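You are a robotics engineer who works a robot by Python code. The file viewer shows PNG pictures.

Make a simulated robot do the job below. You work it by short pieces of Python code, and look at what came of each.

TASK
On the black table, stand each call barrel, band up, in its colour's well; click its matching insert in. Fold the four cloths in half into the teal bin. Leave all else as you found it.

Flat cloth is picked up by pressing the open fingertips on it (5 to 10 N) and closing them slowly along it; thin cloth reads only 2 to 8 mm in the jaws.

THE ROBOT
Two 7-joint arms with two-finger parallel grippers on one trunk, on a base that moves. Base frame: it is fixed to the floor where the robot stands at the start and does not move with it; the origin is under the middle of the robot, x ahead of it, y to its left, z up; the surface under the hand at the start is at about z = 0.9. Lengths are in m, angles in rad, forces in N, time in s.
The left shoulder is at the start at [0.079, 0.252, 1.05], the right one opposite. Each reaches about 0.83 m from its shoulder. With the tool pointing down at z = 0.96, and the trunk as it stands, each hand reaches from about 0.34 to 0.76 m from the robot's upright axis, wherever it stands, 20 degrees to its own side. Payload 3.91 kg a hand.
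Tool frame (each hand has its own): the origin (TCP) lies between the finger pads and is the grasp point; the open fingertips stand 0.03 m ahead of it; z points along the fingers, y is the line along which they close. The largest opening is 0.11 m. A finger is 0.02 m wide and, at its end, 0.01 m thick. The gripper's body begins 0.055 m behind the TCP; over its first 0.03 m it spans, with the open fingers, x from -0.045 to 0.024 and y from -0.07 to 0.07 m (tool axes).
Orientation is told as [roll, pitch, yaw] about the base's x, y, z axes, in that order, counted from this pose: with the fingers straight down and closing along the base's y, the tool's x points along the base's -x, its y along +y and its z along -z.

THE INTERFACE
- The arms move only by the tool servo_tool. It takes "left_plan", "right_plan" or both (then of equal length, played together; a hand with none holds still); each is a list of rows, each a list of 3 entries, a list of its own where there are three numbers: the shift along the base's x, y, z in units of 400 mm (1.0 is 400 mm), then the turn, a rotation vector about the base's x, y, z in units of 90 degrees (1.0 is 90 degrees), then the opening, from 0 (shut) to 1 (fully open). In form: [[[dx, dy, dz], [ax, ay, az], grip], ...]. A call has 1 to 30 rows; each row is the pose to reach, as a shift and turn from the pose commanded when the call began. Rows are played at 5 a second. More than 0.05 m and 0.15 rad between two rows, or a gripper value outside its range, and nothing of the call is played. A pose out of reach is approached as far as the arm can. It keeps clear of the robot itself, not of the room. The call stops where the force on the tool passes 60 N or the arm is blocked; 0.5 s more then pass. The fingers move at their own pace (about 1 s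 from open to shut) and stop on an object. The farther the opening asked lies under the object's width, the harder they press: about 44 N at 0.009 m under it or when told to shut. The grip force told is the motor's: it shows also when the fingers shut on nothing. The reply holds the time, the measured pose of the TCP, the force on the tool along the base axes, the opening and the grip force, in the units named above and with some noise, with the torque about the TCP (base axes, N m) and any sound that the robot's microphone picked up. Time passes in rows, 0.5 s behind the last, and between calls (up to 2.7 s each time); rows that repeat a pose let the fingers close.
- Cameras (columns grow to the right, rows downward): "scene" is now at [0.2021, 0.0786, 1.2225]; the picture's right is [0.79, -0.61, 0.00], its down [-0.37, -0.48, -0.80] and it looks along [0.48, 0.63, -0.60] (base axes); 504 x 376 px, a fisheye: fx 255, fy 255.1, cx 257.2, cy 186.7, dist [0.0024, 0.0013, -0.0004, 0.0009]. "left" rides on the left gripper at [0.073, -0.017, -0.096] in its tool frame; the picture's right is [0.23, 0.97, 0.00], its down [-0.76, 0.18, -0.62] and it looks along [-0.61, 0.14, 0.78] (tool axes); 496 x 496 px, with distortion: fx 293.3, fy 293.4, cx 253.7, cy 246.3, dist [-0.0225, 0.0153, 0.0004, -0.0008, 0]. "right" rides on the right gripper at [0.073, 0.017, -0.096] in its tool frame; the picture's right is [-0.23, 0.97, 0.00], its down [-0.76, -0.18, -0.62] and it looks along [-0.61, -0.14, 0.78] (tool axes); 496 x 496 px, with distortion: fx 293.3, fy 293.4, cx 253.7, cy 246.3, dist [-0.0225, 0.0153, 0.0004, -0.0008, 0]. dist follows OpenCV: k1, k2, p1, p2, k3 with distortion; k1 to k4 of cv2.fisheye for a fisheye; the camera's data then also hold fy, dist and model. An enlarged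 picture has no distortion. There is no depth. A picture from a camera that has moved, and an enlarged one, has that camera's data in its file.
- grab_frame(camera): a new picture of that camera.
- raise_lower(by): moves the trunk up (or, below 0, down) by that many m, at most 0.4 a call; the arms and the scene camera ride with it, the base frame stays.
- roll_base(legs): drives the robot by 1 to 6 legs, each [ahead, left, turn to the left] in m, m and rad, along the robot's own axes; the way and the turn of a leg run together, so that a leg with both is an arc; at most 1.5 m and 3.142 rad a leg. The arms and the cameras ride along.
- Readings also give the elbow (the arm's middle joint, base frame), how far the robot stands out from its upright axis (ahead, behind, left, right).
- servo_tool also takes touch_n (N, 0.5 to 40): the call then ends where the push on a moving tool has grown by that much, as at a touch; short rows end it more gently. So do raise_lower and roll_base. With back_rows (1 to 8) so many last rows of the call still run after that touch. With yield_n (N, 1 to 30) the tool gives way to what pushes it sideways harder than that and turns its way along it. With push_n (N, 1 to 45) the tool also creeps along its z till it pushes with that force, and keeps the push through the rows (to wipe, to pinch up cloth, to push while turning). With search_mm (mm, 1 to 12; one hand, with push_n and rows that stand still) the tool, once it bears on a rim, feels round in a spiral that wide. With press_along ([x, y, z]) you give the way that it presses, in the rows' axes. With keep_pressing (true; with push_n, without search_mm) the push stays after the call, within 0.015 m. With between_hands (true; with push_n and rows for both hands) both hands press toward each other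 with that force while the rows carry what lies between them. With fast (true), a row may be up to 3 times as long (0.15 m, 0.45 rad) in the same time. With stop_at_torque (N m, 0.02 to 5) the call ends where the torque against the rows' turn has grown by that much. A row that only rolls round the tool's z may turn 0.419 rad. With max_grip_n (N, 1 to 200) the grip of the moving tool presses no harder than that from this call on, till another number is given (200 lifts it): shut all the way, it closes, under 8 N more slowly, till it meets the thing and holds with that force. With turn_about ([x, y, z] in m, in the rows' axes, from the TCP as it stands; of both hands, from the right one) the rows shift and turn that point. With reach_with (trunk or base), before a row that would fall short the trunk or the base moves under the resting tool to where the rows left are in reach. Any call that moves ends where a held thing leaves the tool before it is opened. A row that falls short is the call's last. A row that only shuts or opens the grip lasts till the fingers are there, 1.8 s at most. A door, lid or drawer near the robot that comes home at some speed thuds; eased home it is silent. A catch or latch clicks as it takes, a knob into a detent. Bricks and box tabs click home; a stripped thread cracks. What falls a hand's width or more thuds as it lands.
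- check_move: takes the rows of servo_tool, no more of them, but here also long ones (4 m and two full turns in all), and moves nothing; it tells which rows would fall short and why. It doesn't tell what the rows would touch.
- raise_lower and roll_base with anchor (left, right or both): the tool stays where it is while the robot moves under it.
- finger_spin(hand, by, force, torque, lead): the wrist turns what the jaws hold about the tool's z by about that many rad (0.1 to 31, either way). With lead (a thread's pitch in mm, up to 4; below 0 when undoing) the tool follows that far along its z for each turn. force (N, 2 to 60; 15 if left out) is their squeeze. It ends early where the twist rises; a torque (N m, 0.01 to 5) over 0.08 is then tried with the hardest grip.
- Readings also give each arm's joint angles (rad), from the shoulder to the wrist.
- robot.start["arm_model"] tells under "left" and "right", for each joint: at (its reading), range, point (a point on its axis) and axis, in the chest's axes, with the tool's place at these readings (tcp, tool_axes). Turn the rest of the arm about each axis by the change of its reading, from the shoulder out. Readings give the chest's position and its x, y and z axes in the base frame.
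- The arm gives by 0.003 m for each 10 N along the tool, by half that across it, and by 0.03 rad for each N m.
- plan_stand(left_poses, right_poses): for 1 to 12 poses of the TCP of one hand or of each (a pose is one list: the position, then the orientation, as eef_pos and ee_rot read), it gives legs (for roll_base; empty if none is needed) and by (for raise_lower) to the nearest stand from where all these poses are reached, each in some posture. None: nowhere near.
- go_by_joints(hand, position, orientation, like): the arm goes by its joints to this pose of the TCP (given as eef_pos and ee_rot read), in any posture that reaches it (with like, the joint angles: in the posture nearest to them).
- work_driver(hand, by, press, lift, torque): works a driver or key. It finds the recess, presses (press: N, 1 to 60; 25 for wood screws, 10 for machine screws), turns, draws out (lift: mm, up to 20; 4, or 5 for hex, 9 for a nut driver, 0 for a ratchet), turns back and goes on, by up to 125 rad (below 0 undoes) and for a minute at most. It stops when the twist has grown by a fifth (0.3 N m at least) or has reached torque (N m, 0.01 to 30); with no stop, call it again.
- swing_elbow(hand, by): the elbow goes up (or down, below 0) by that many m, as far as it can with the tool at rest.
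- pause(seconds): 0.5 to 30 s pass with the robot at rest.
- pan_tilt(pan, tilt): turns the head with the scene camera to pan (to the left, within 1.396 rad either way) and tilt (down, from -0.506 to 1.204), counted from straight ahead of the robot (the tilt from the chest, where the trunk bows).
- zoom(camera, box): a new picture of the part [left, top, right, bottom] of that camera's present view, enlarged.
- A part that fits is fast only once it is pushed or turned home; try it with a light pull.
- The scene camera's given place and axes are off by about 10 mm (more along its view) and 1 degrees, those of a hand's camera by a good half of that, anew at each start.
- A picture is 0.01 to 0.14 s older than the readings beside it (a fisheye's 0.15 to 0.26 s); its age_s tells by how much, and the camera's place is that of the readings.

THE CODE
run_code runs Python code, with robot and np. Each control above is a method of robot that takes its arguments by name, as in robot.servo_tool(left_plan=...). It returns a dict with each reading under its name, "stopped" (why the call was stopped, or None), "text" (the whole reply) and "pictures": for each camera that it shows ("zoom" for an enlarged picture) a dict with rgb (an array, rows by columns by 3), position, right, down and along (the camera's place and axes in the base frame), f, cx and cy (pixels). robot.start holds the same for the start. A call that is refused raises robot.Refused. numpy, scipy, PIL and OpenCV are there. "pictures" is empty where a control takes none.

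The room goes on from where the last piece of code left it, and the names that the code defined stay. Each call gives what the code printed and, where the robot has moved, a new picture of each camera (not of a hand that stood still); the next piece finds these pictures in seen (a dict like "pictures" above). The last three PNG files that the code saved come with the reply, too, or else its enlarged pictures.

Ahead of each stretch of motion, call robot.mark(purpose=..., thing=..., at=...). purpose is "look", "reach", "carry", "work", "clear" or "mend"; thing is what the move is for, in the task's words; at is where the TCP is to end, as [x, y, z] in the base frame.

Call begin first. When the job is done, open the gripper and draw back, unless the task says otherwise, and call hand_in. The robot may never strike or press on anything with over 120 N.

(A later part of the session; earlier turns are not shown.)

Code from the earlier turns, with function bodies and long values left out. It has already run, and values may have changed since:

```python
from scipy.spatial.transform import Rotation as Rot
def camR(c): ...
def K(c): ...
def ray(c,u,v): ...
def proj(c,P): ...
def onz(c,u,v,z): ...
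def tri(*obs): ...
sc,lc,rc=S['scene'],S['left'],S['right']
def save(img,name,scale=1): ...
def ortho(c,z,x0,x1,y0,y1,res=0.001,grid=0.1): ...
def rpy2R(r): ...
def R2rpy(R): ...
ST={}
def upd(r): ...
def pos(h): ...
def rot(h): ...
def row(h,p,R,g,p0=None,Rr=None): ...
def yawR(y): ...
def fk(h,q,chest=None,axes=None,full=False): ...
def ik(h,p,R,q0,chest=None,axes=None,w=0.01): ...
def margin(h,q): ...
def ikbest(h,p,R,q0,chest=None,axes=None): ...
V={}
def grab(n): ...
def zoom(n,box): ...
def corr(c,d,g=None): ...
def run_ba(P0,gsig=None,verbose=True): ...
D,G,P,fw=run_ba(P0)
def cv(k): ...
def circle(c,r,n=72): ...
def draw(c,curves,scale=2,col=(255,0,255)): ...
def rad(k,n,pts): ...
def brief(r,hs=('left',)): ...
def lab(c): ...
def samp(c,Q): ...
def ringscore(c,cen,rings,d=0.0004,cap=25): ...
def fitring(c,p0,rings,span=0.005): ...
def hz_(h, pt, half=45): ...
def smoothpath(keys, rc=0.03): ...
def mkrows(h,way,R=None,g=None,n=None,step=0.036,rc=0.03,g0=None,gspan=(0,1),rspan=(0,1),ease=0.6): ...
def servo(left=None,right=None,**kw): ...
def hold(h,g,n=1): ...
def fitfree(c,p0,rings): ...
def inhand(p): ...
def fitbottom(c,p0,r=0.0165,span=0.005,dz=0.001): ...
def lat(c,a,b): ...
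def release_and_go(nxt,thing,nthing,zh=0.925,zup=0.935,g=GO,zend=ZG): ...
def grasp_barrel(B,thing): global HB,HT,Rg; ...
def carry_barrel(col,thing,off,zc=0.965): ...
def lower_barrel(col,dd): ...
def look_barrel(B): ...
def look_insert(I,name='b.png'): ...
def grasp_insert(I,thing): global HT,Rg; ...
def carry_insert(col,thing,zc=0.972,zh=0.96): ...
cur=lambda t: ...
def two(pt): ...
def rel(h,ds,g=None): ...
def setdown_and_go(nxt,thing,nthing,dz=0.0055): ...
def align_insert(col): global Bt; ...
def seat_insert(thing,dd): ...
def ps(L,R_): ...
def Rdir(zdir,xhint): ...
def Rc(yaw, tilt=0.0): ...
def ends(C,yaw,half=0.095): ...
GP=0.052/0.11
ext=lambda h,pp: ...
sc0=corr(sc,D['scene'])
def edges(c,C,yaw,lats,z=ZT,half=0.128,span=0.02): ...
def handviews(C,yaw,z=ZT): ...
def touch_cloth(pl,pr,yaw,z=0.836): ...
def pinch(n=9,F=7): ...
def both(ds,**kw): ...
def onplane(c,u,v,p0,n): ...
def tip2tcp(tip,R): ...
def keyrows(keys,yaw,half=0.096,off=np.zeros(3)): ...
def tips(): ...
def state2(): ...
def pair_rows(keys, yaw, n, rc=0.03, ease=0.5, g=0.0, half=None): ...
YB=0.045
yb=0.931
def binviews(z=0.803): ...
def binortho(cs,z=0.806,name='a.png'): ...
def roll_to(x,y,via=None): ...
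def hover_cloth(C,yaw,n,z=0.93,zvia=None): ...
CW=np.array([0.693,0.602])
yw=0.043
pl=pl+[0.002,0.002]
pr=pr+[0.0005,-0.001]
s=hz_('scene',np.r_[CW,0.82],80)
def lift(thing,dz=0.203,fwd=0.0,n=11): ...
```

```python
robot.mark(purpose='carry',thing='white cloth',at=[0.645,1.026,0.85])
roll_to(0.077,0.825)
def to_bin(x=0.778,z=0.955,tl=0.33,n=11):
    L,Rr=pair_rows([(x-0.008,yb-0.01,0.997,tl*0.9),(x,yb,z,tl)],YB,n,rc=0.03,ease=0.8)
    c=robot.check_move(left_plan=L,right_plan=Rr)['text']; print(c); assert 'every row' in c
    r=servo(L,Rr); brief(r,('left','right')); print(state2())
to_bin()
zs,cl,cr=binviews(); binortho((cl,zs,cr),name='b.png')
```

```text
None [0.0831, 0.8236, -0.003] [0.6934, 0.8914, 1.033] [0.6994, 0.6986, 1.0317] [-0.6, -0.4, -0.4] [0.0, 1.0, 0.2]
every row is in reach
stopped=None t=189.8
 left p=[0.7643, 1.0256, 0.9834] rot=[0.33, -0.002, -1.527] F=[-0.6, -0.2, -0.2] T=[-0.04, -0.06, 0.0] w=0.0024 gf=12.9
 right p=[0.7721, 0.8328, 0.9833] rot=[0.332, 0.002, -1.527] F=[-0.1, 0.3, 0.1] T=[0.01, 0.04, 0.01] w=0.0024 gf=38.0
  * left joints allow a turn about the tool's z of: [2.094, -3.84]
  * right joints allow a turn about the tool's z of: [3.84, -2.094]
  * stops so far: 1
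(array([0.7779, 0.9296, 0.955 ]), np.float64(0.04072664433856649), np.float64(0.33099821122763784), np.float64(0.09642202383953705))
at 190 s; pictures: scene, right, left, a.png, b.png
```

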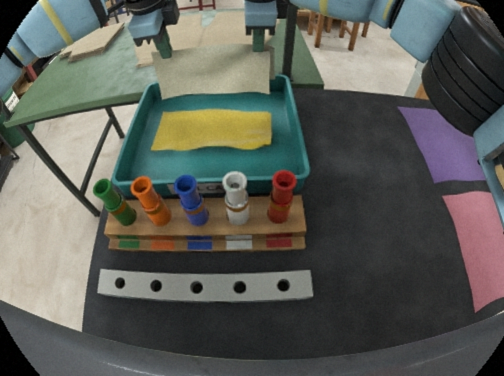

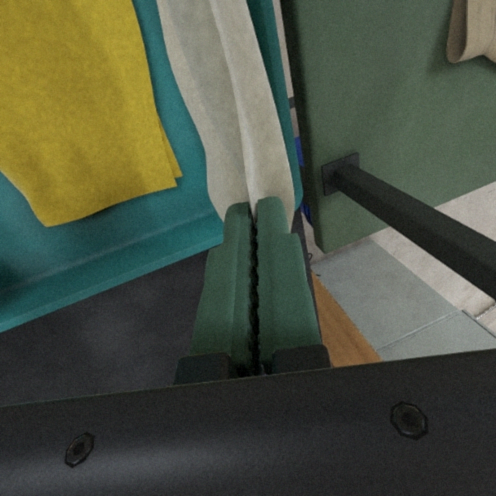

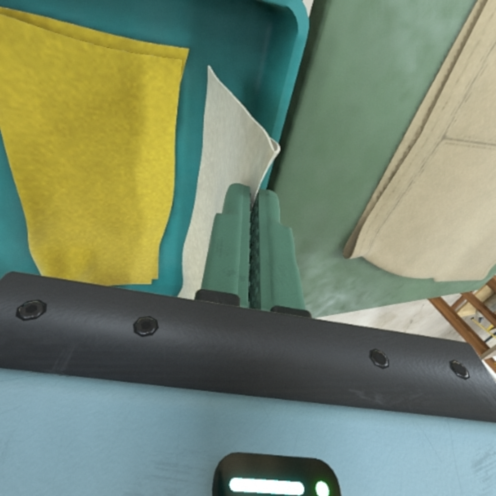

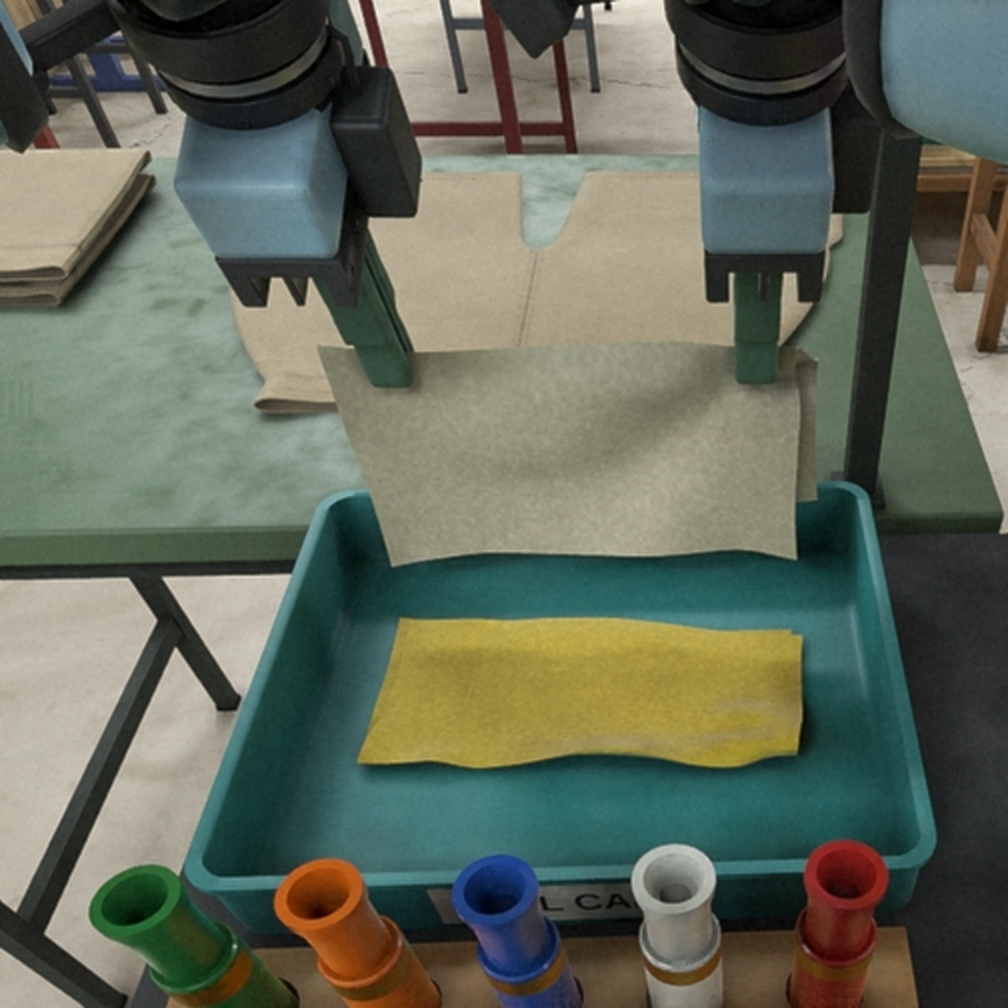

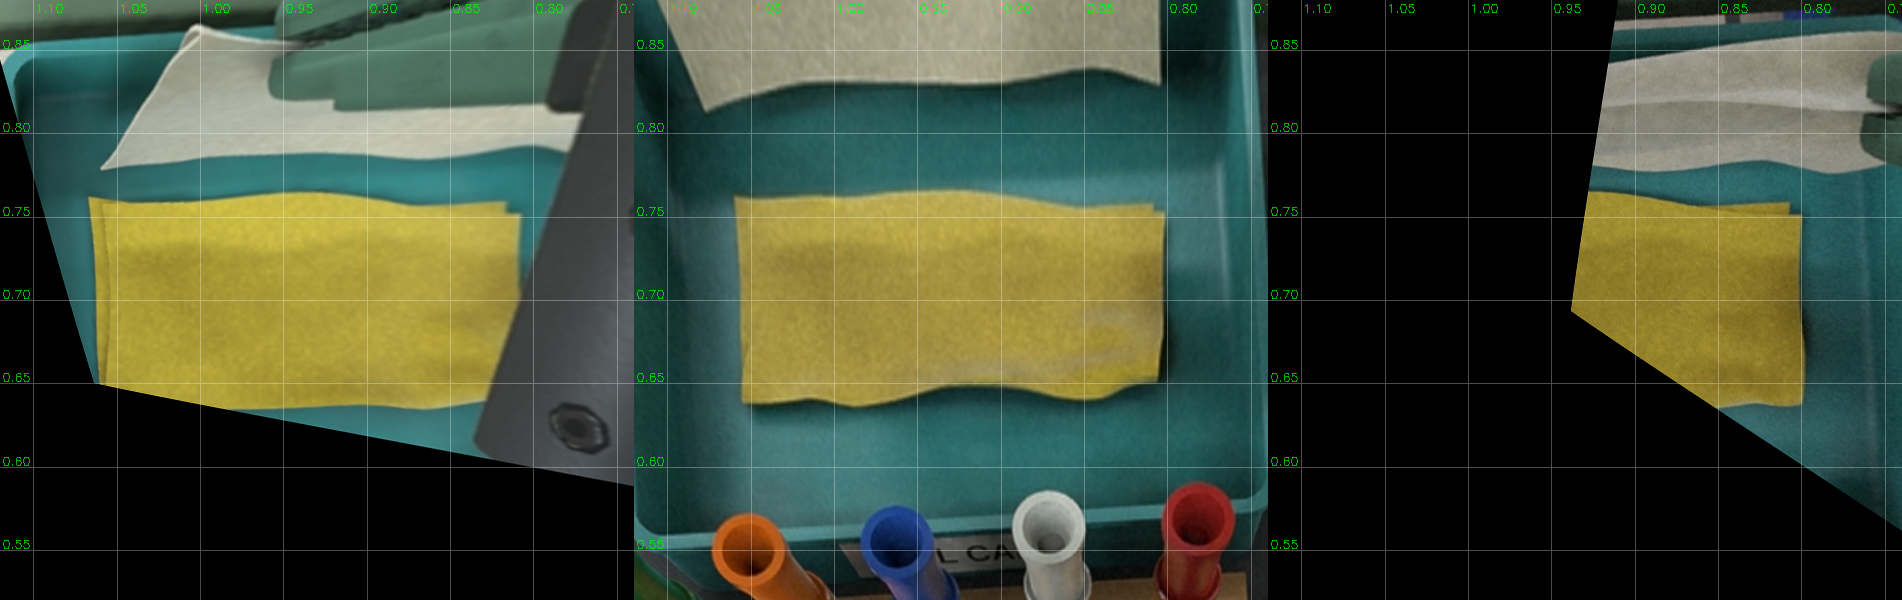

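```python
def lay(xc=0.772,zc=0.932,xe=0.657,ze=0.823,n=14):
    L,Rr=pair_rows([(xc,yb,zc,0.34),((xc+xe)/2+0.002,yb,(zc+ze)/2+0.001,0.38),(xe,yb,ze,0.44)],YB,n,rc=0.03,ease=0.4)
    c=robot.check_move(left_plan=L,right_plan=Rr)['text']; print(c); assert 'every row' in c
    r=servo(L,Rr); brief(r,('left','right')); print(state2())
    zl=corr(zoom('left',[200,70,460,330]),D['left']); zr=corr(zoom('right',[160,20,460,320]),D['right'])
    save(np.hstack([zl['rgb'],zr['rgb']]),'b.png',1.8)
    zs=hz_('scene',[0.70,0.93,0.82],70); save(zs['rgb'],'a.png',1.6)
lay()
```

```text
every row is in reach
stopped=None t=193.7
 left p=[0.6395, 1.0255, 0.8506] rot=[0.44, 0.002, -1.524] F=[-0.1, 0.0, -0.3] T=[-0.07, -0.01, -0.01] w=0.0024 gf=12.8
 right p=[0.6494, 0.8336, 0.85] rot=[0.436, 0.002, -1.526] F=[-0.2, 0.3, 0.2] T=[0.01, 0.04, 0.02] w=0.0024 gf=37.8
  * left joints allow a turn about the tool's z of: [2.793, -3.84]
  * right joints allow a turn about the tool's z of: [3.665, -2.967]
  * stops so far: 1
(array([0.6572, 0.9302, 0.8231]), np.float64(0.05097802101274073), np.float64(0.43800291728163776), np.float64(0.09608997498553752))
at 194 s; pictures: scene, right, left, b.png, a.png
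```

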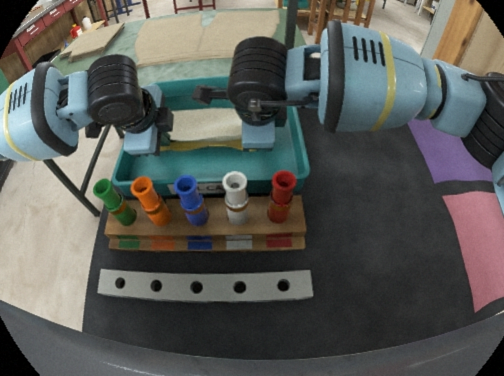

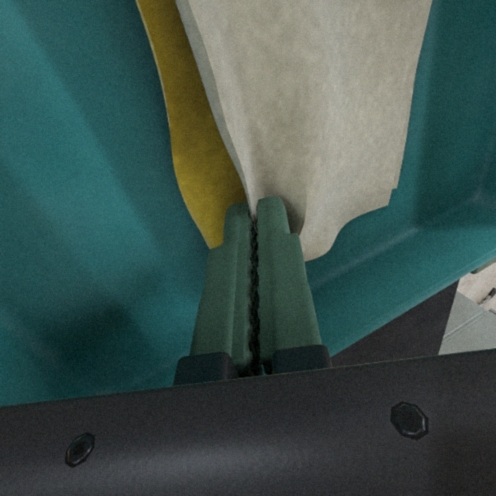

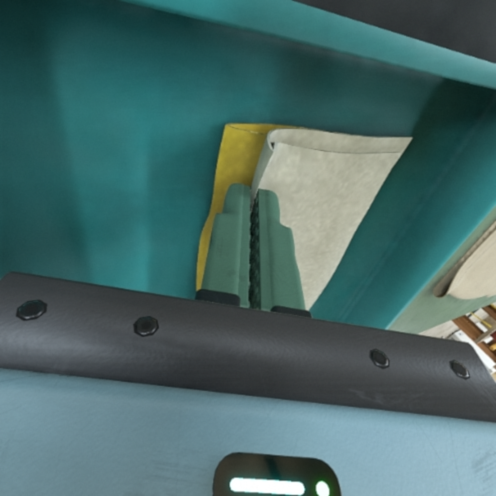

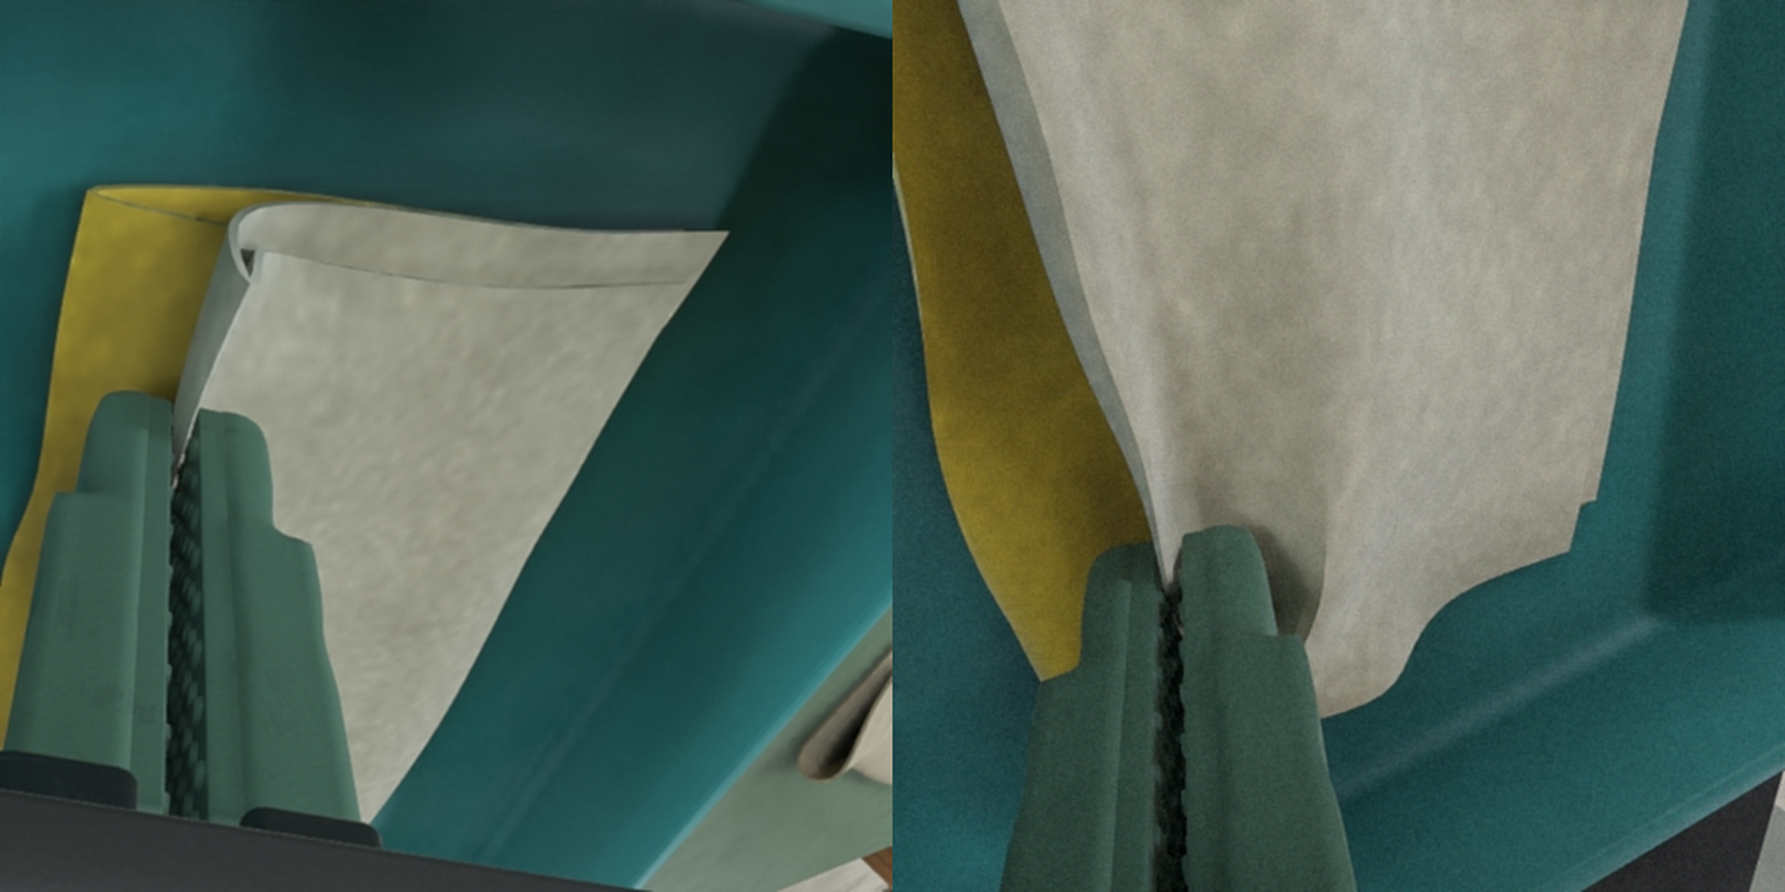

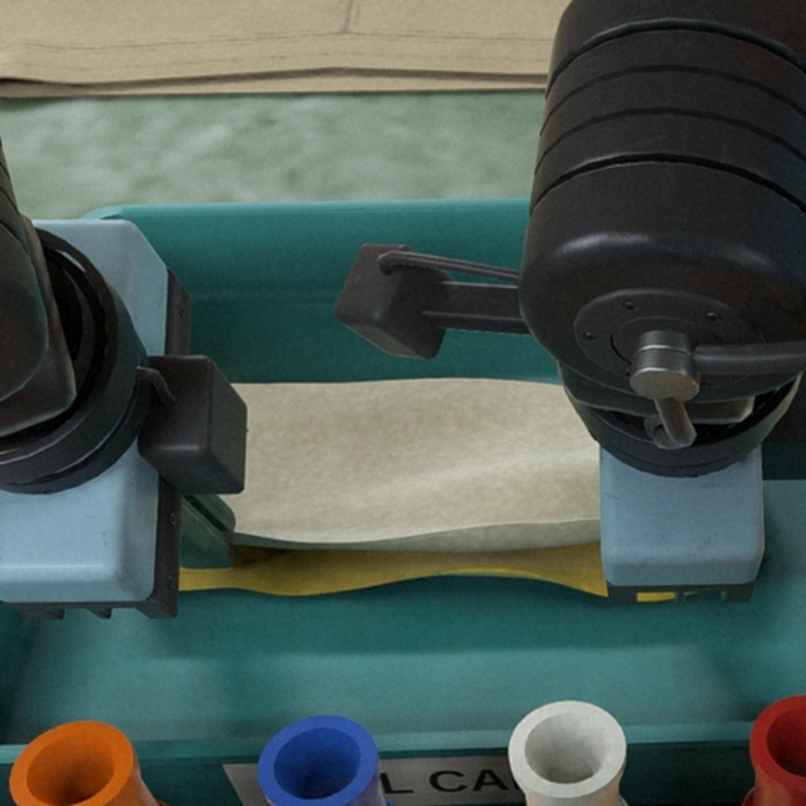

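```python
def release(thing,x=0.652,z=0.823):
    robot.mark(purpose='clear',thing=thing,at=[0.635,1.026,0.98])
    L,Rr=pair_rows([(x,yb,z,0.44)],YB,1,g=0.2)
    r=servo(L,Rr); brief(r,('left','right'))
    L,Rr=pair_rows([(x-0.012,yb,z+0.008,0.39),(x-0.018,yb,z+0.05,0.2),(0.64,yb,0.95,0.0)],YB,9,rc=0.02,ease=0.5,g=0.2)
    r=servo(L,Rr); brief(r,('left','right'))
    zs=hz_('scene',[0.70,0.93,0.82],70); save(zs['rgb'],'a.png',2)
    cl=corr(grab('left'),D['left']); cr=corr(grab('right'),D['right']); binortho((cl,zs,cr),z=z-0.012,name='b.png')
release('white cloth')
s=corr(grab('scene'),D['scene']); V['s8']=s
```

```text
stopped=None t=195.0
 left p=[0.6354, 1.027, 0.8499] rot=[0.438, 0.002, -1.524] F=[-0.2, 0.1, 0.1] T=[-0.04, 0.0, 0.0] w=0.0224 gf=0.1
 right p=[0.6435, 0.8349, 0.8501] rot=[0.445, 0.0, -1.525] F=[0.0, 0.0, 0.2] T=[-0.01, 0.0, 0.0] w=0.022 gf=0.0
  * left joints allow a turn about the tool's z of: [2.793, -3.84]
  * right joints allow a turn about the tool's z of: [3.665, -2.967]
  * stops so far: 1
stopped=None t=197.4
 left p=[0.6352, 1.0269, 0.9799] rot=[0.0, -0.003, -1.529] F=[-0.4, 0.1, -0.5] T=[-0.01, -0.05, 0.0] w=0.0224 gf=0.0
 right p=[0.6442, 0.8355, 0.9805] rot=[-0.004, -0.002, -1.522] F=[-0.1, 0.4, 0.0] T=[-0.04, 0.0, -0.01] w=0.0224 gf=0.0
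  * left joints allow a turn about the tool's z of: [2.443, -3.665]
  * right joints allow a turn about the tool's z of: [3.491, -2.443]
  * stops so far: 1
at 197 s; pictures: scene, right, left, a.png, b.png
```

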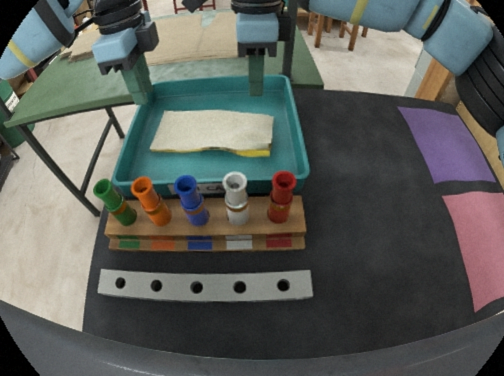

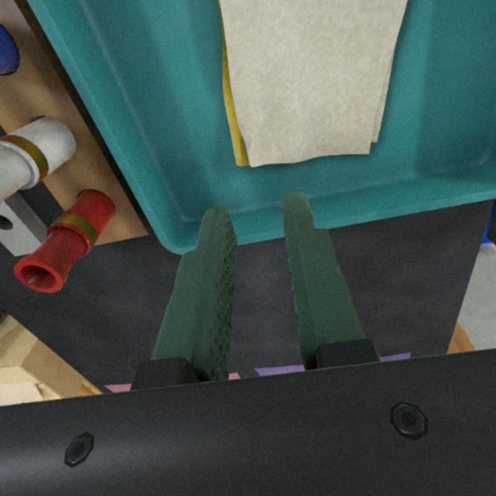

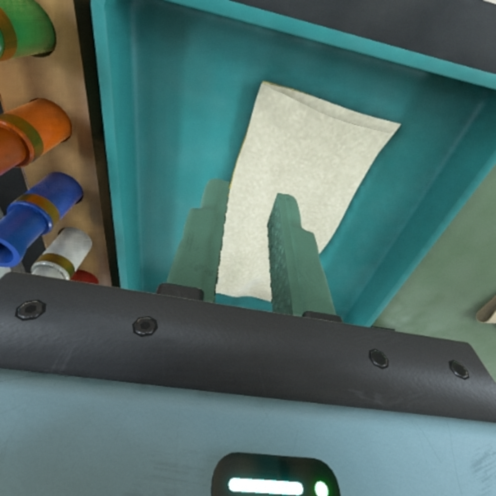

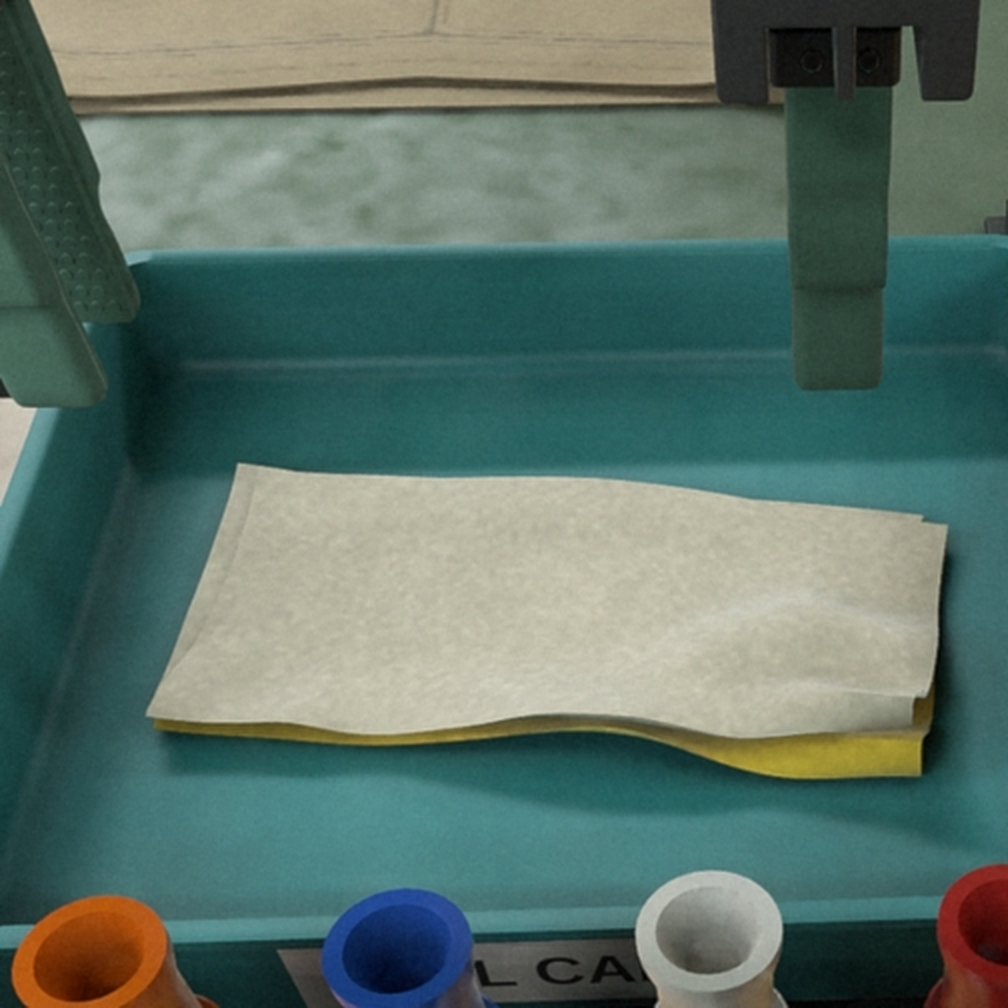

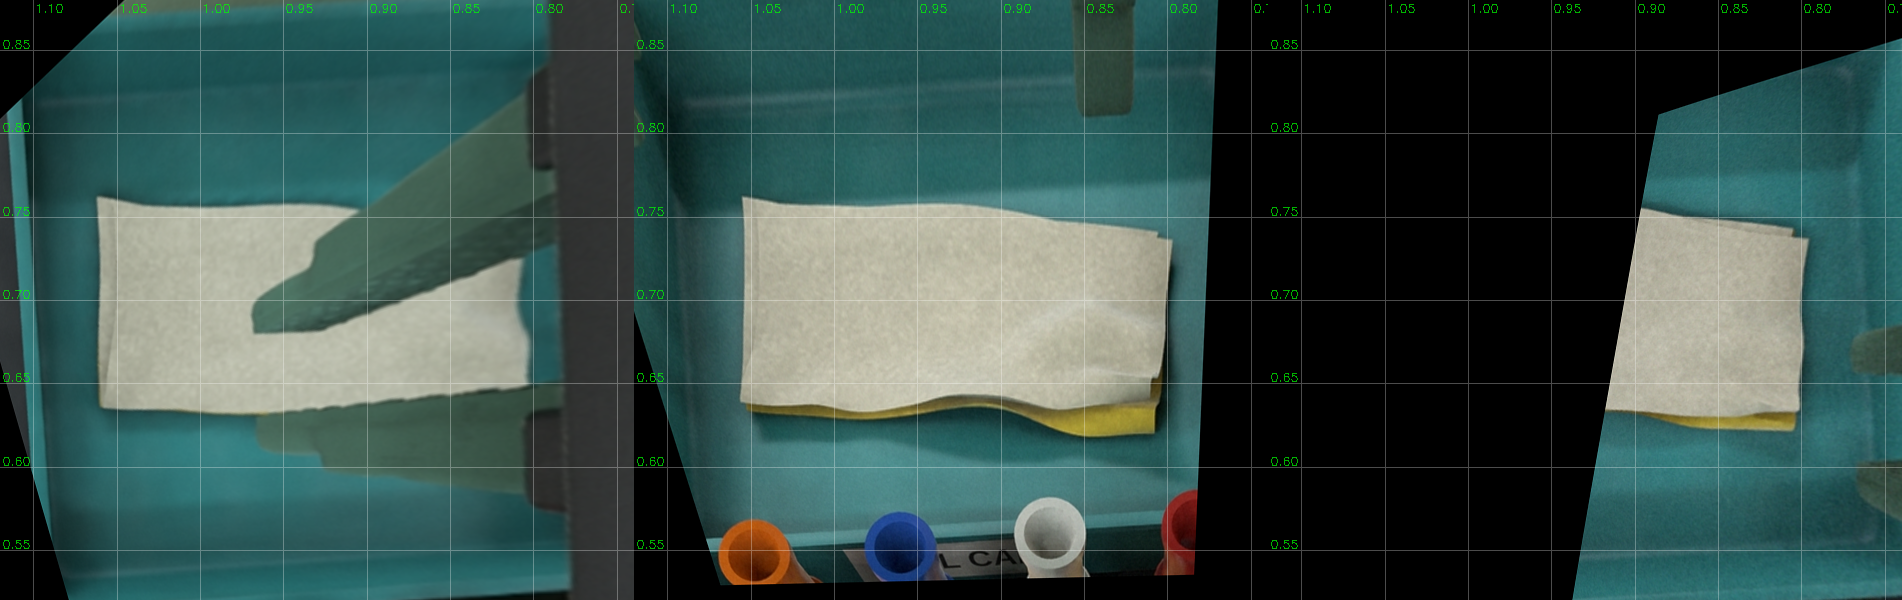

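```python
z1=hz_('scene',[0.67,0.83,0.815],42); z2=hz_('right',[0.68,0.83,0.815],90); z3=hz_('left',[0.69,1.05,0.81],80)
save(np.hstack([z1['rgb'][:496],z2['rgb']]),'a.png',2); save(z3['rgb'],'b.png',2)
```

```text
at 197 s; pictures: a.png, b.png
```

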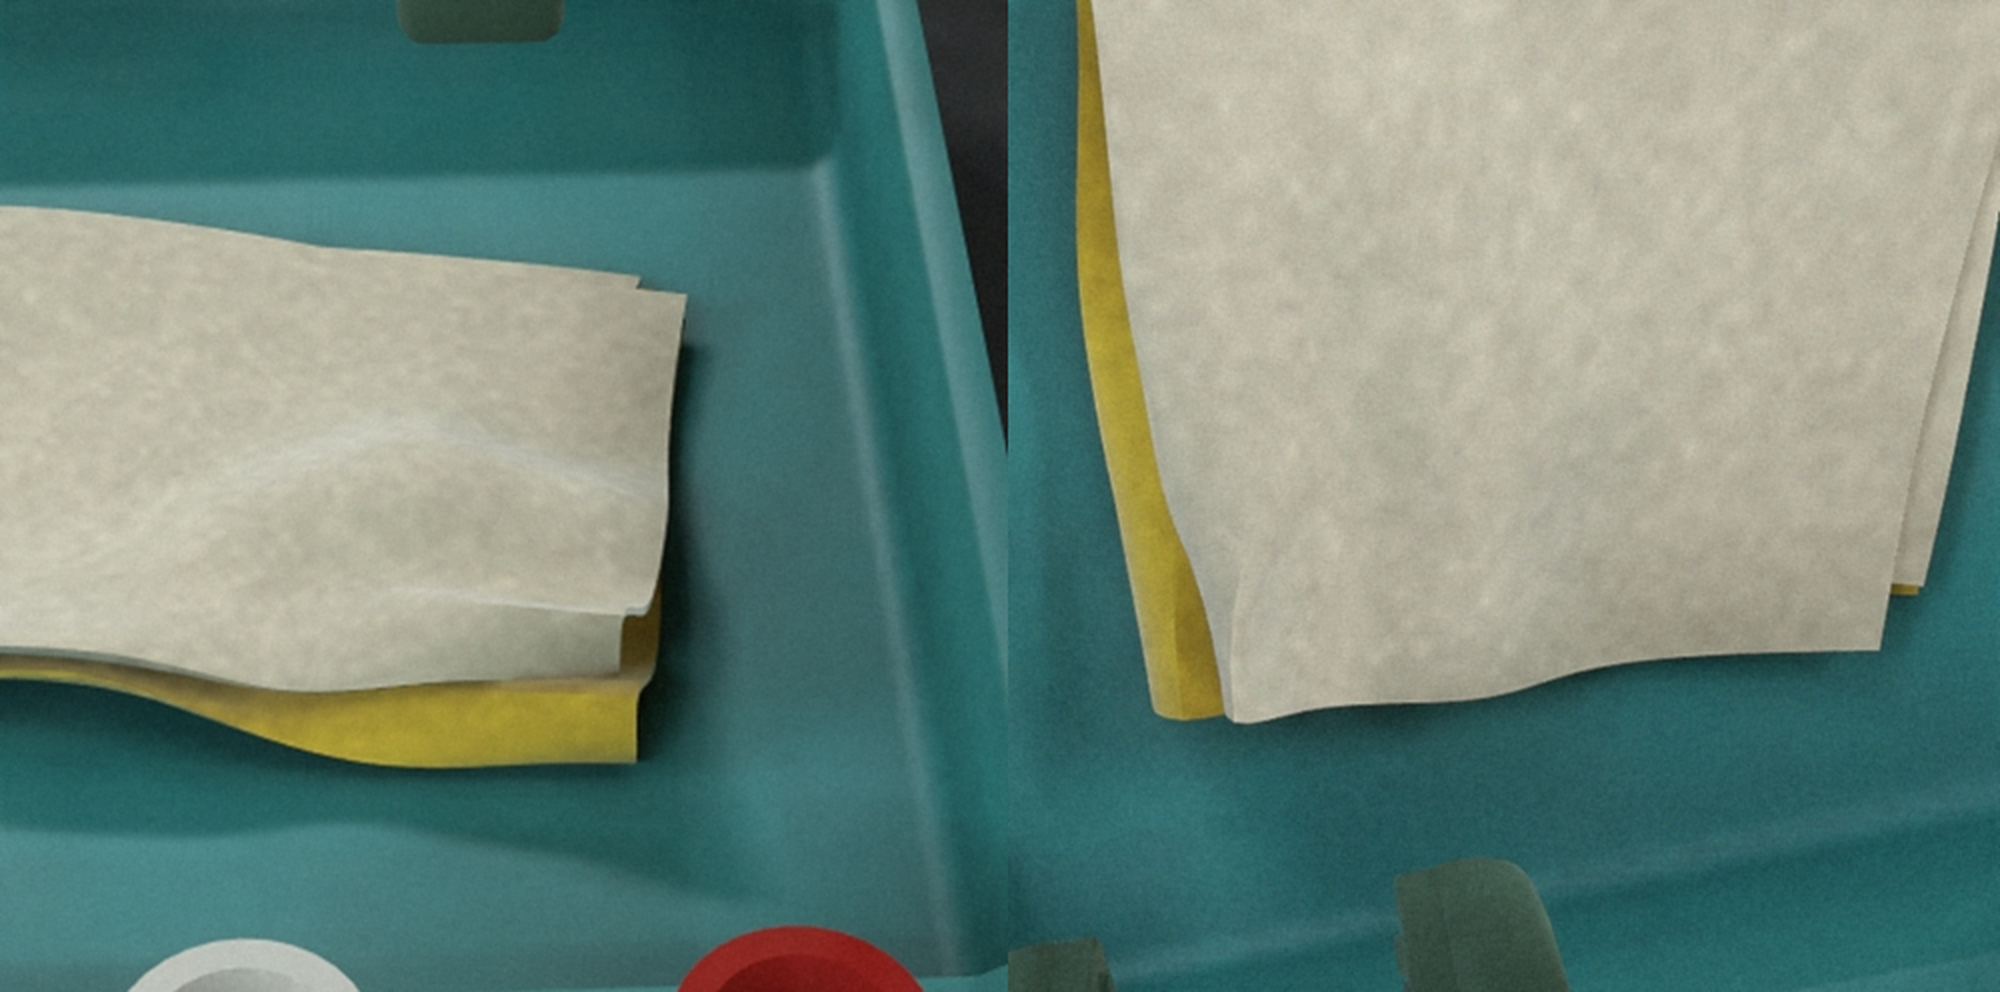

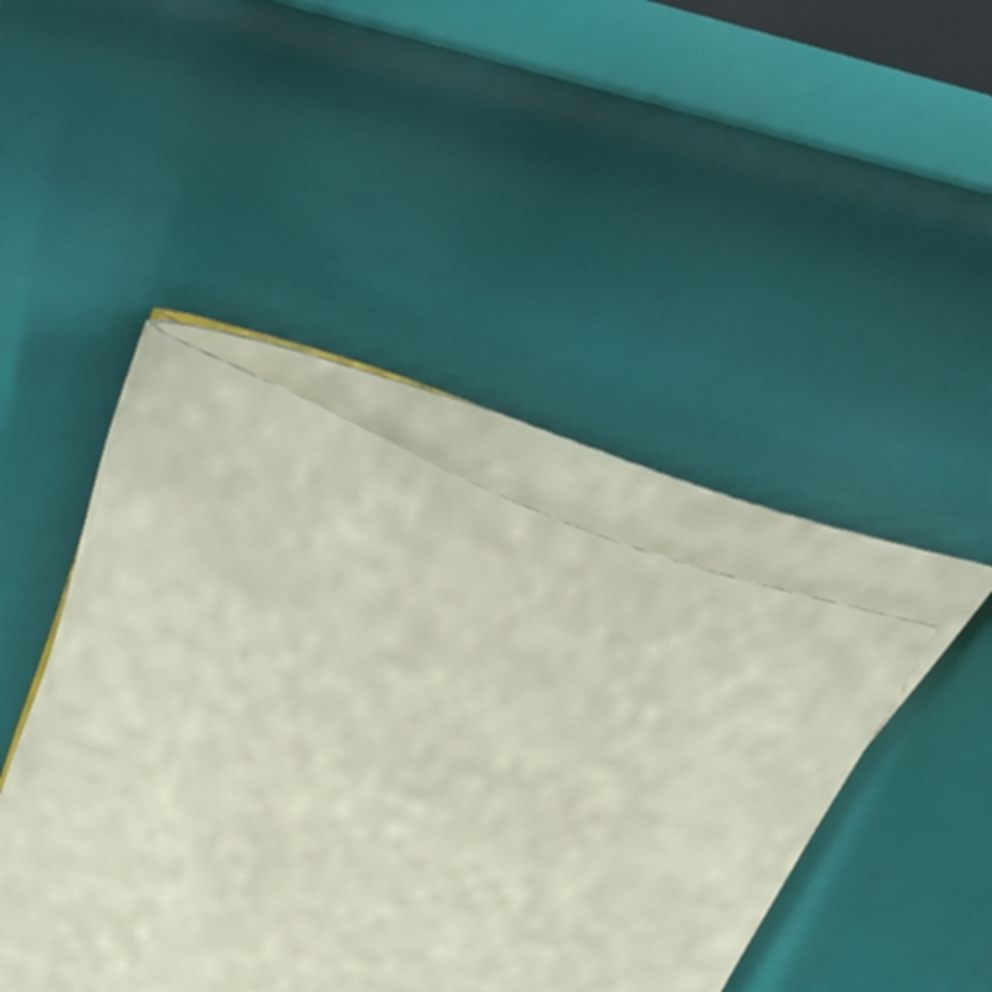

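```python
print('white fold top',tri((z1,648/2,610/2),(z2,(1240-1008)/2,722/2)))
print('white top corner',tri((z1,686/2,295/2),(z2,(1880-1008)/2,650/2)))
print('white low corner',tri((z1,640/2,277/2),(z2,(1924-1008)/2,585/2)))
print('yellow fold',tri((z1,637/2,763/2),(z2,(1153-1008)/2,712/2)),tri((z1,642/2,688/2),(z2,(1185-1008)/2,720/2)))
# bench edge: start picture against the present ones
save(np.hstack([ortho(sc0,0.9,0.2,1.0,-0.1,0.5,res=0.001),ortho(V['s5'],0.9,0.2,1.0,-0.1,0.5,res=0.001),ortho(corr(rc,D['right']),0.9,0.2,1.0,-0.1,0.5,res=0.001)]),'a.png')
save(np.hstack([ortho(sc0,0.801,0.2,1.0,-0.1,0.5,res=0.001),ortho(V['s5'],0.801,0.2,1.0,-0.1,0.5,res=0.001),ortho(V['s8'],0.801,0.2,1.0,-0.1,0.5,res=0.001)]),'b.png')
```

```text
white fold top (array([0.6373, 0.8075, 0.8287]), [0.0012, 0.0012])
white top corner (array([0.7372, 0.7961, 0.8103]), [0.0009, 0.0009])
white low corner (array([0.7438, 0.8048, 0.8087]), [0.0008, 0.0008])
yellow fold (array([0.6214, 0.8064, 0.8099]), [0.0013, 0.0013]) (array([0.6279, 0.8072, 0.8207]), [0.0, 0.0])
at 197 s; pictures: a.png, b.png
```

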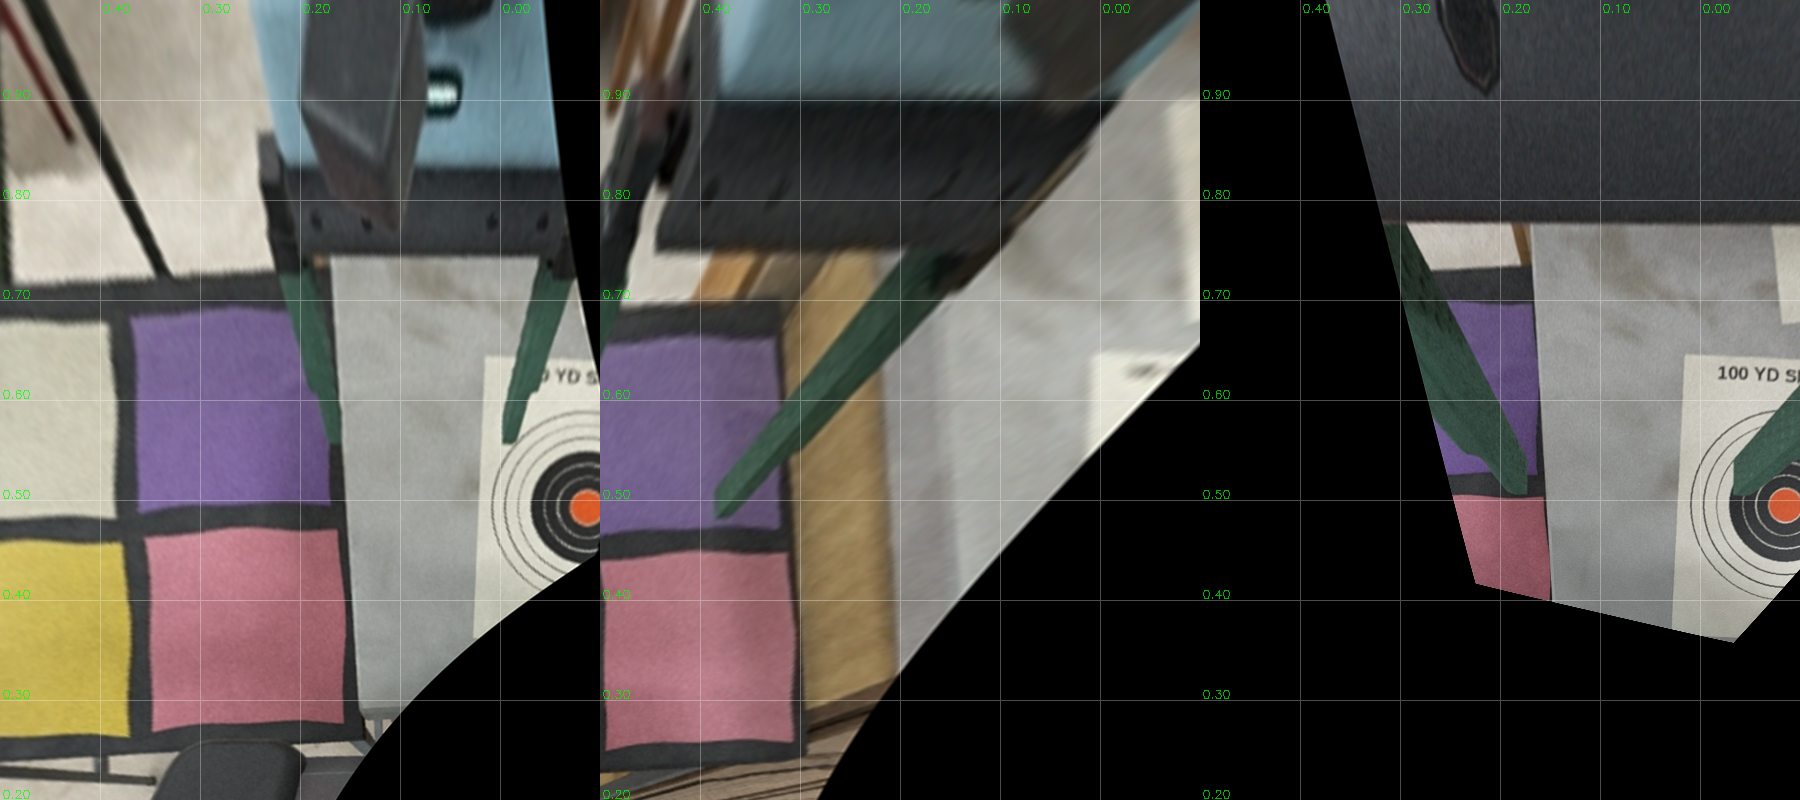

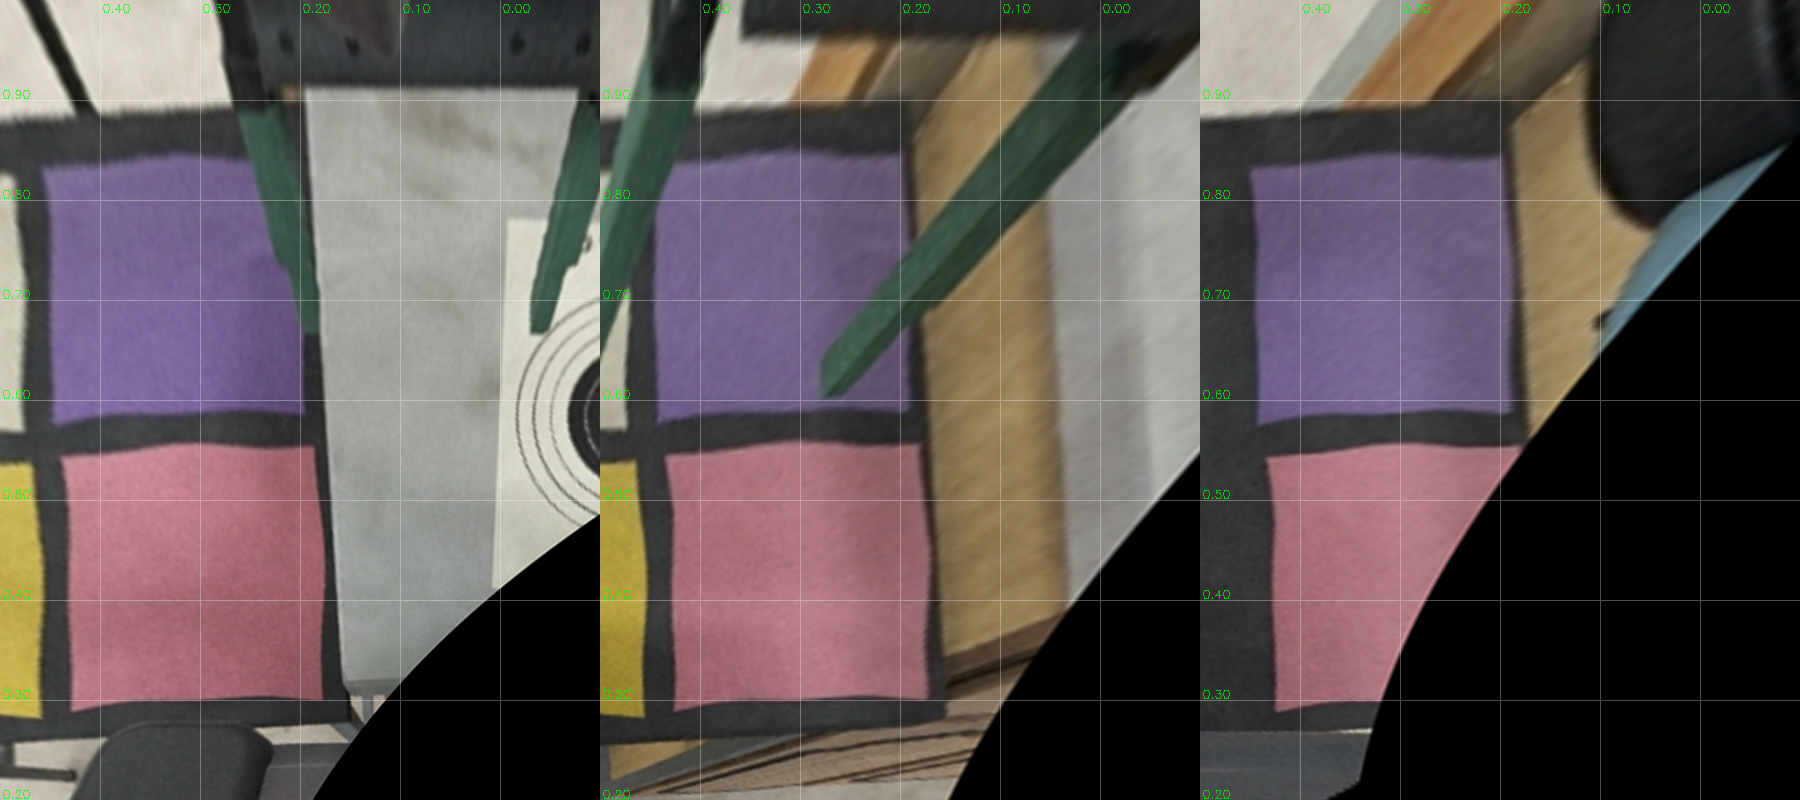

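```python
robot.mark(purpose='look',thing='purple cloth and the towel above it',at=[float(x) for x in pos('left')])
r=upd(robot.pan_tilt(pan=0.0,tilt=0.65))
s=corr(grab('scene'),D['scene']); V['s9']=s; save(s['rgb'],'a.png',2.5); print(s['position'])
```

```text
[0.3281 0.8307 1.2181]
at 199 s; pictures: scene, a.png
```

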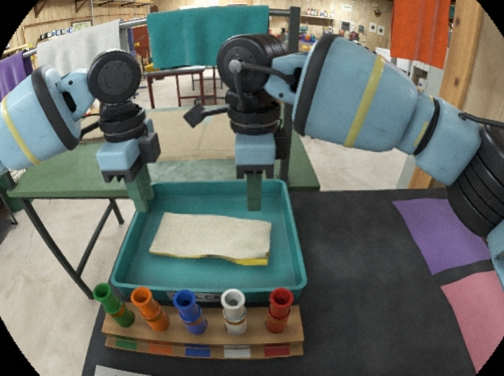

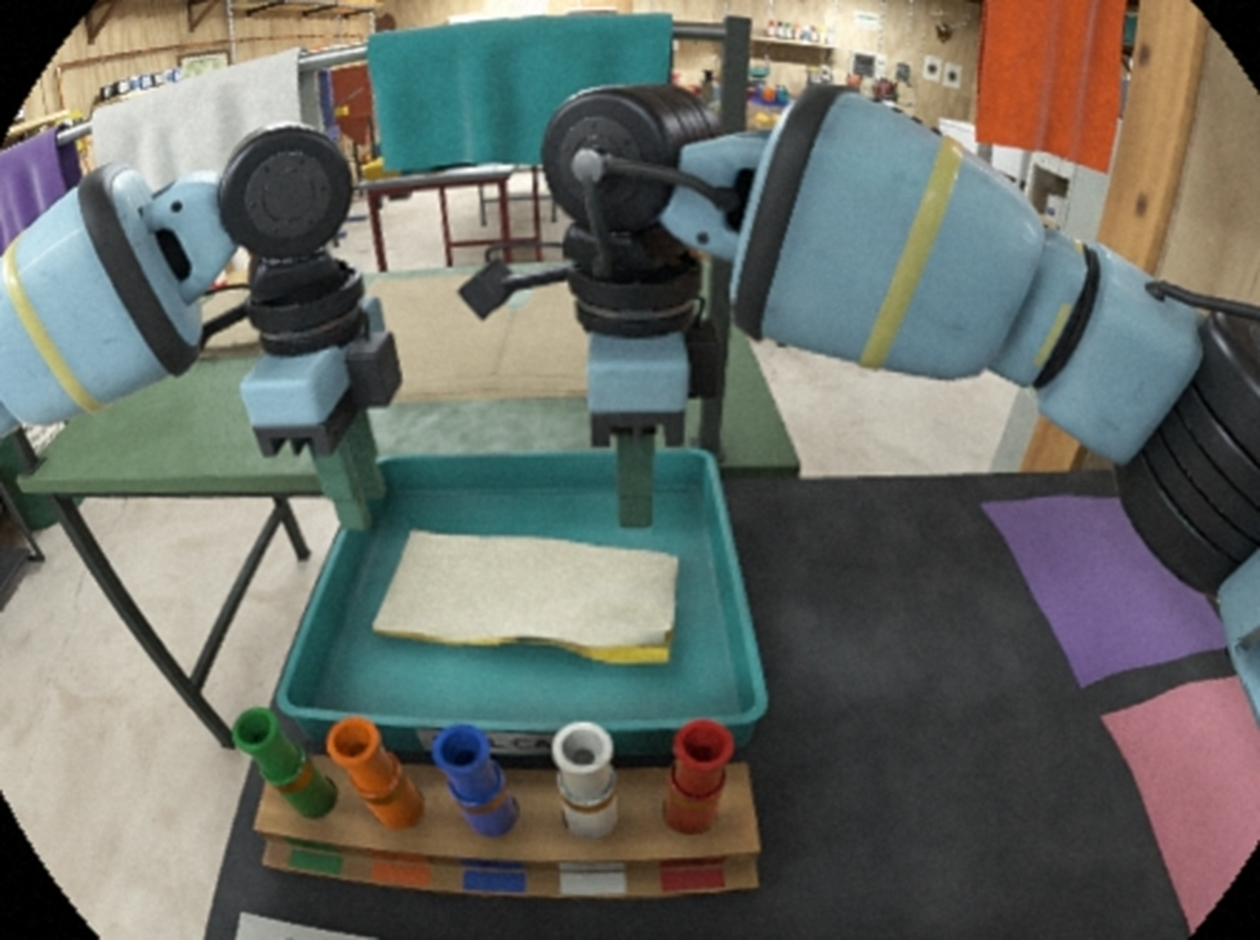

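```python
print('towel',tri((sc0,944/2.5,128/2.5),(s,977/2.5,142/2.5)),tri((sc0,1084/2.5,163/2.5),(s,1110/2.5,174/2.5)))
CP=np.array([0.709,0.319]); yp=0.043
pl,_=ends(CP,yp,0.096); _,pr=ends(CP,yp,0.081); print(pl,pr)
bx,by,_=ST['robot x, y, heading']
for base in ((0.078,0.36),(0.078,0.42)):
    off=np.array([base[0]-bx,base[1]-by,0])
    print(base,robot.check_move(left_plan=[row('left',np.r_[pl,z]-off,Rc(yp),GP) for z in (0.95,0.83,1.035)],right_plan=[row('right',np.r_[pr,z]-off,Rc(yp),GP) for z in (0.95,0.83,1.035)])['text'])
print(ST['right_elbow'],ST['left_elbow'],ST['stands out'])
save(ortho(sc0,0.9,0.2,1.0,-0.5,0.3,res=0.001),'a.png')
```

```text
towel (array([0.9716, 0.488 , 1.1694]), [0.0012, 0.0012]) (array([0.9717, 0.2994, 1.1735]), [0.0038, 0.0038])
[0.7049 0.4149] [0.7125 0.2381]
(0.078, 0.36) every row is in reach
(0.078, 0.42) every row is in reach
[0.4871, 0.5768, 1.113] [0.4368, 1.2541, 1.1009] [0.62, 0.31, 0.5, 0.32]
at 199 s; pictures: scene, a.png
```

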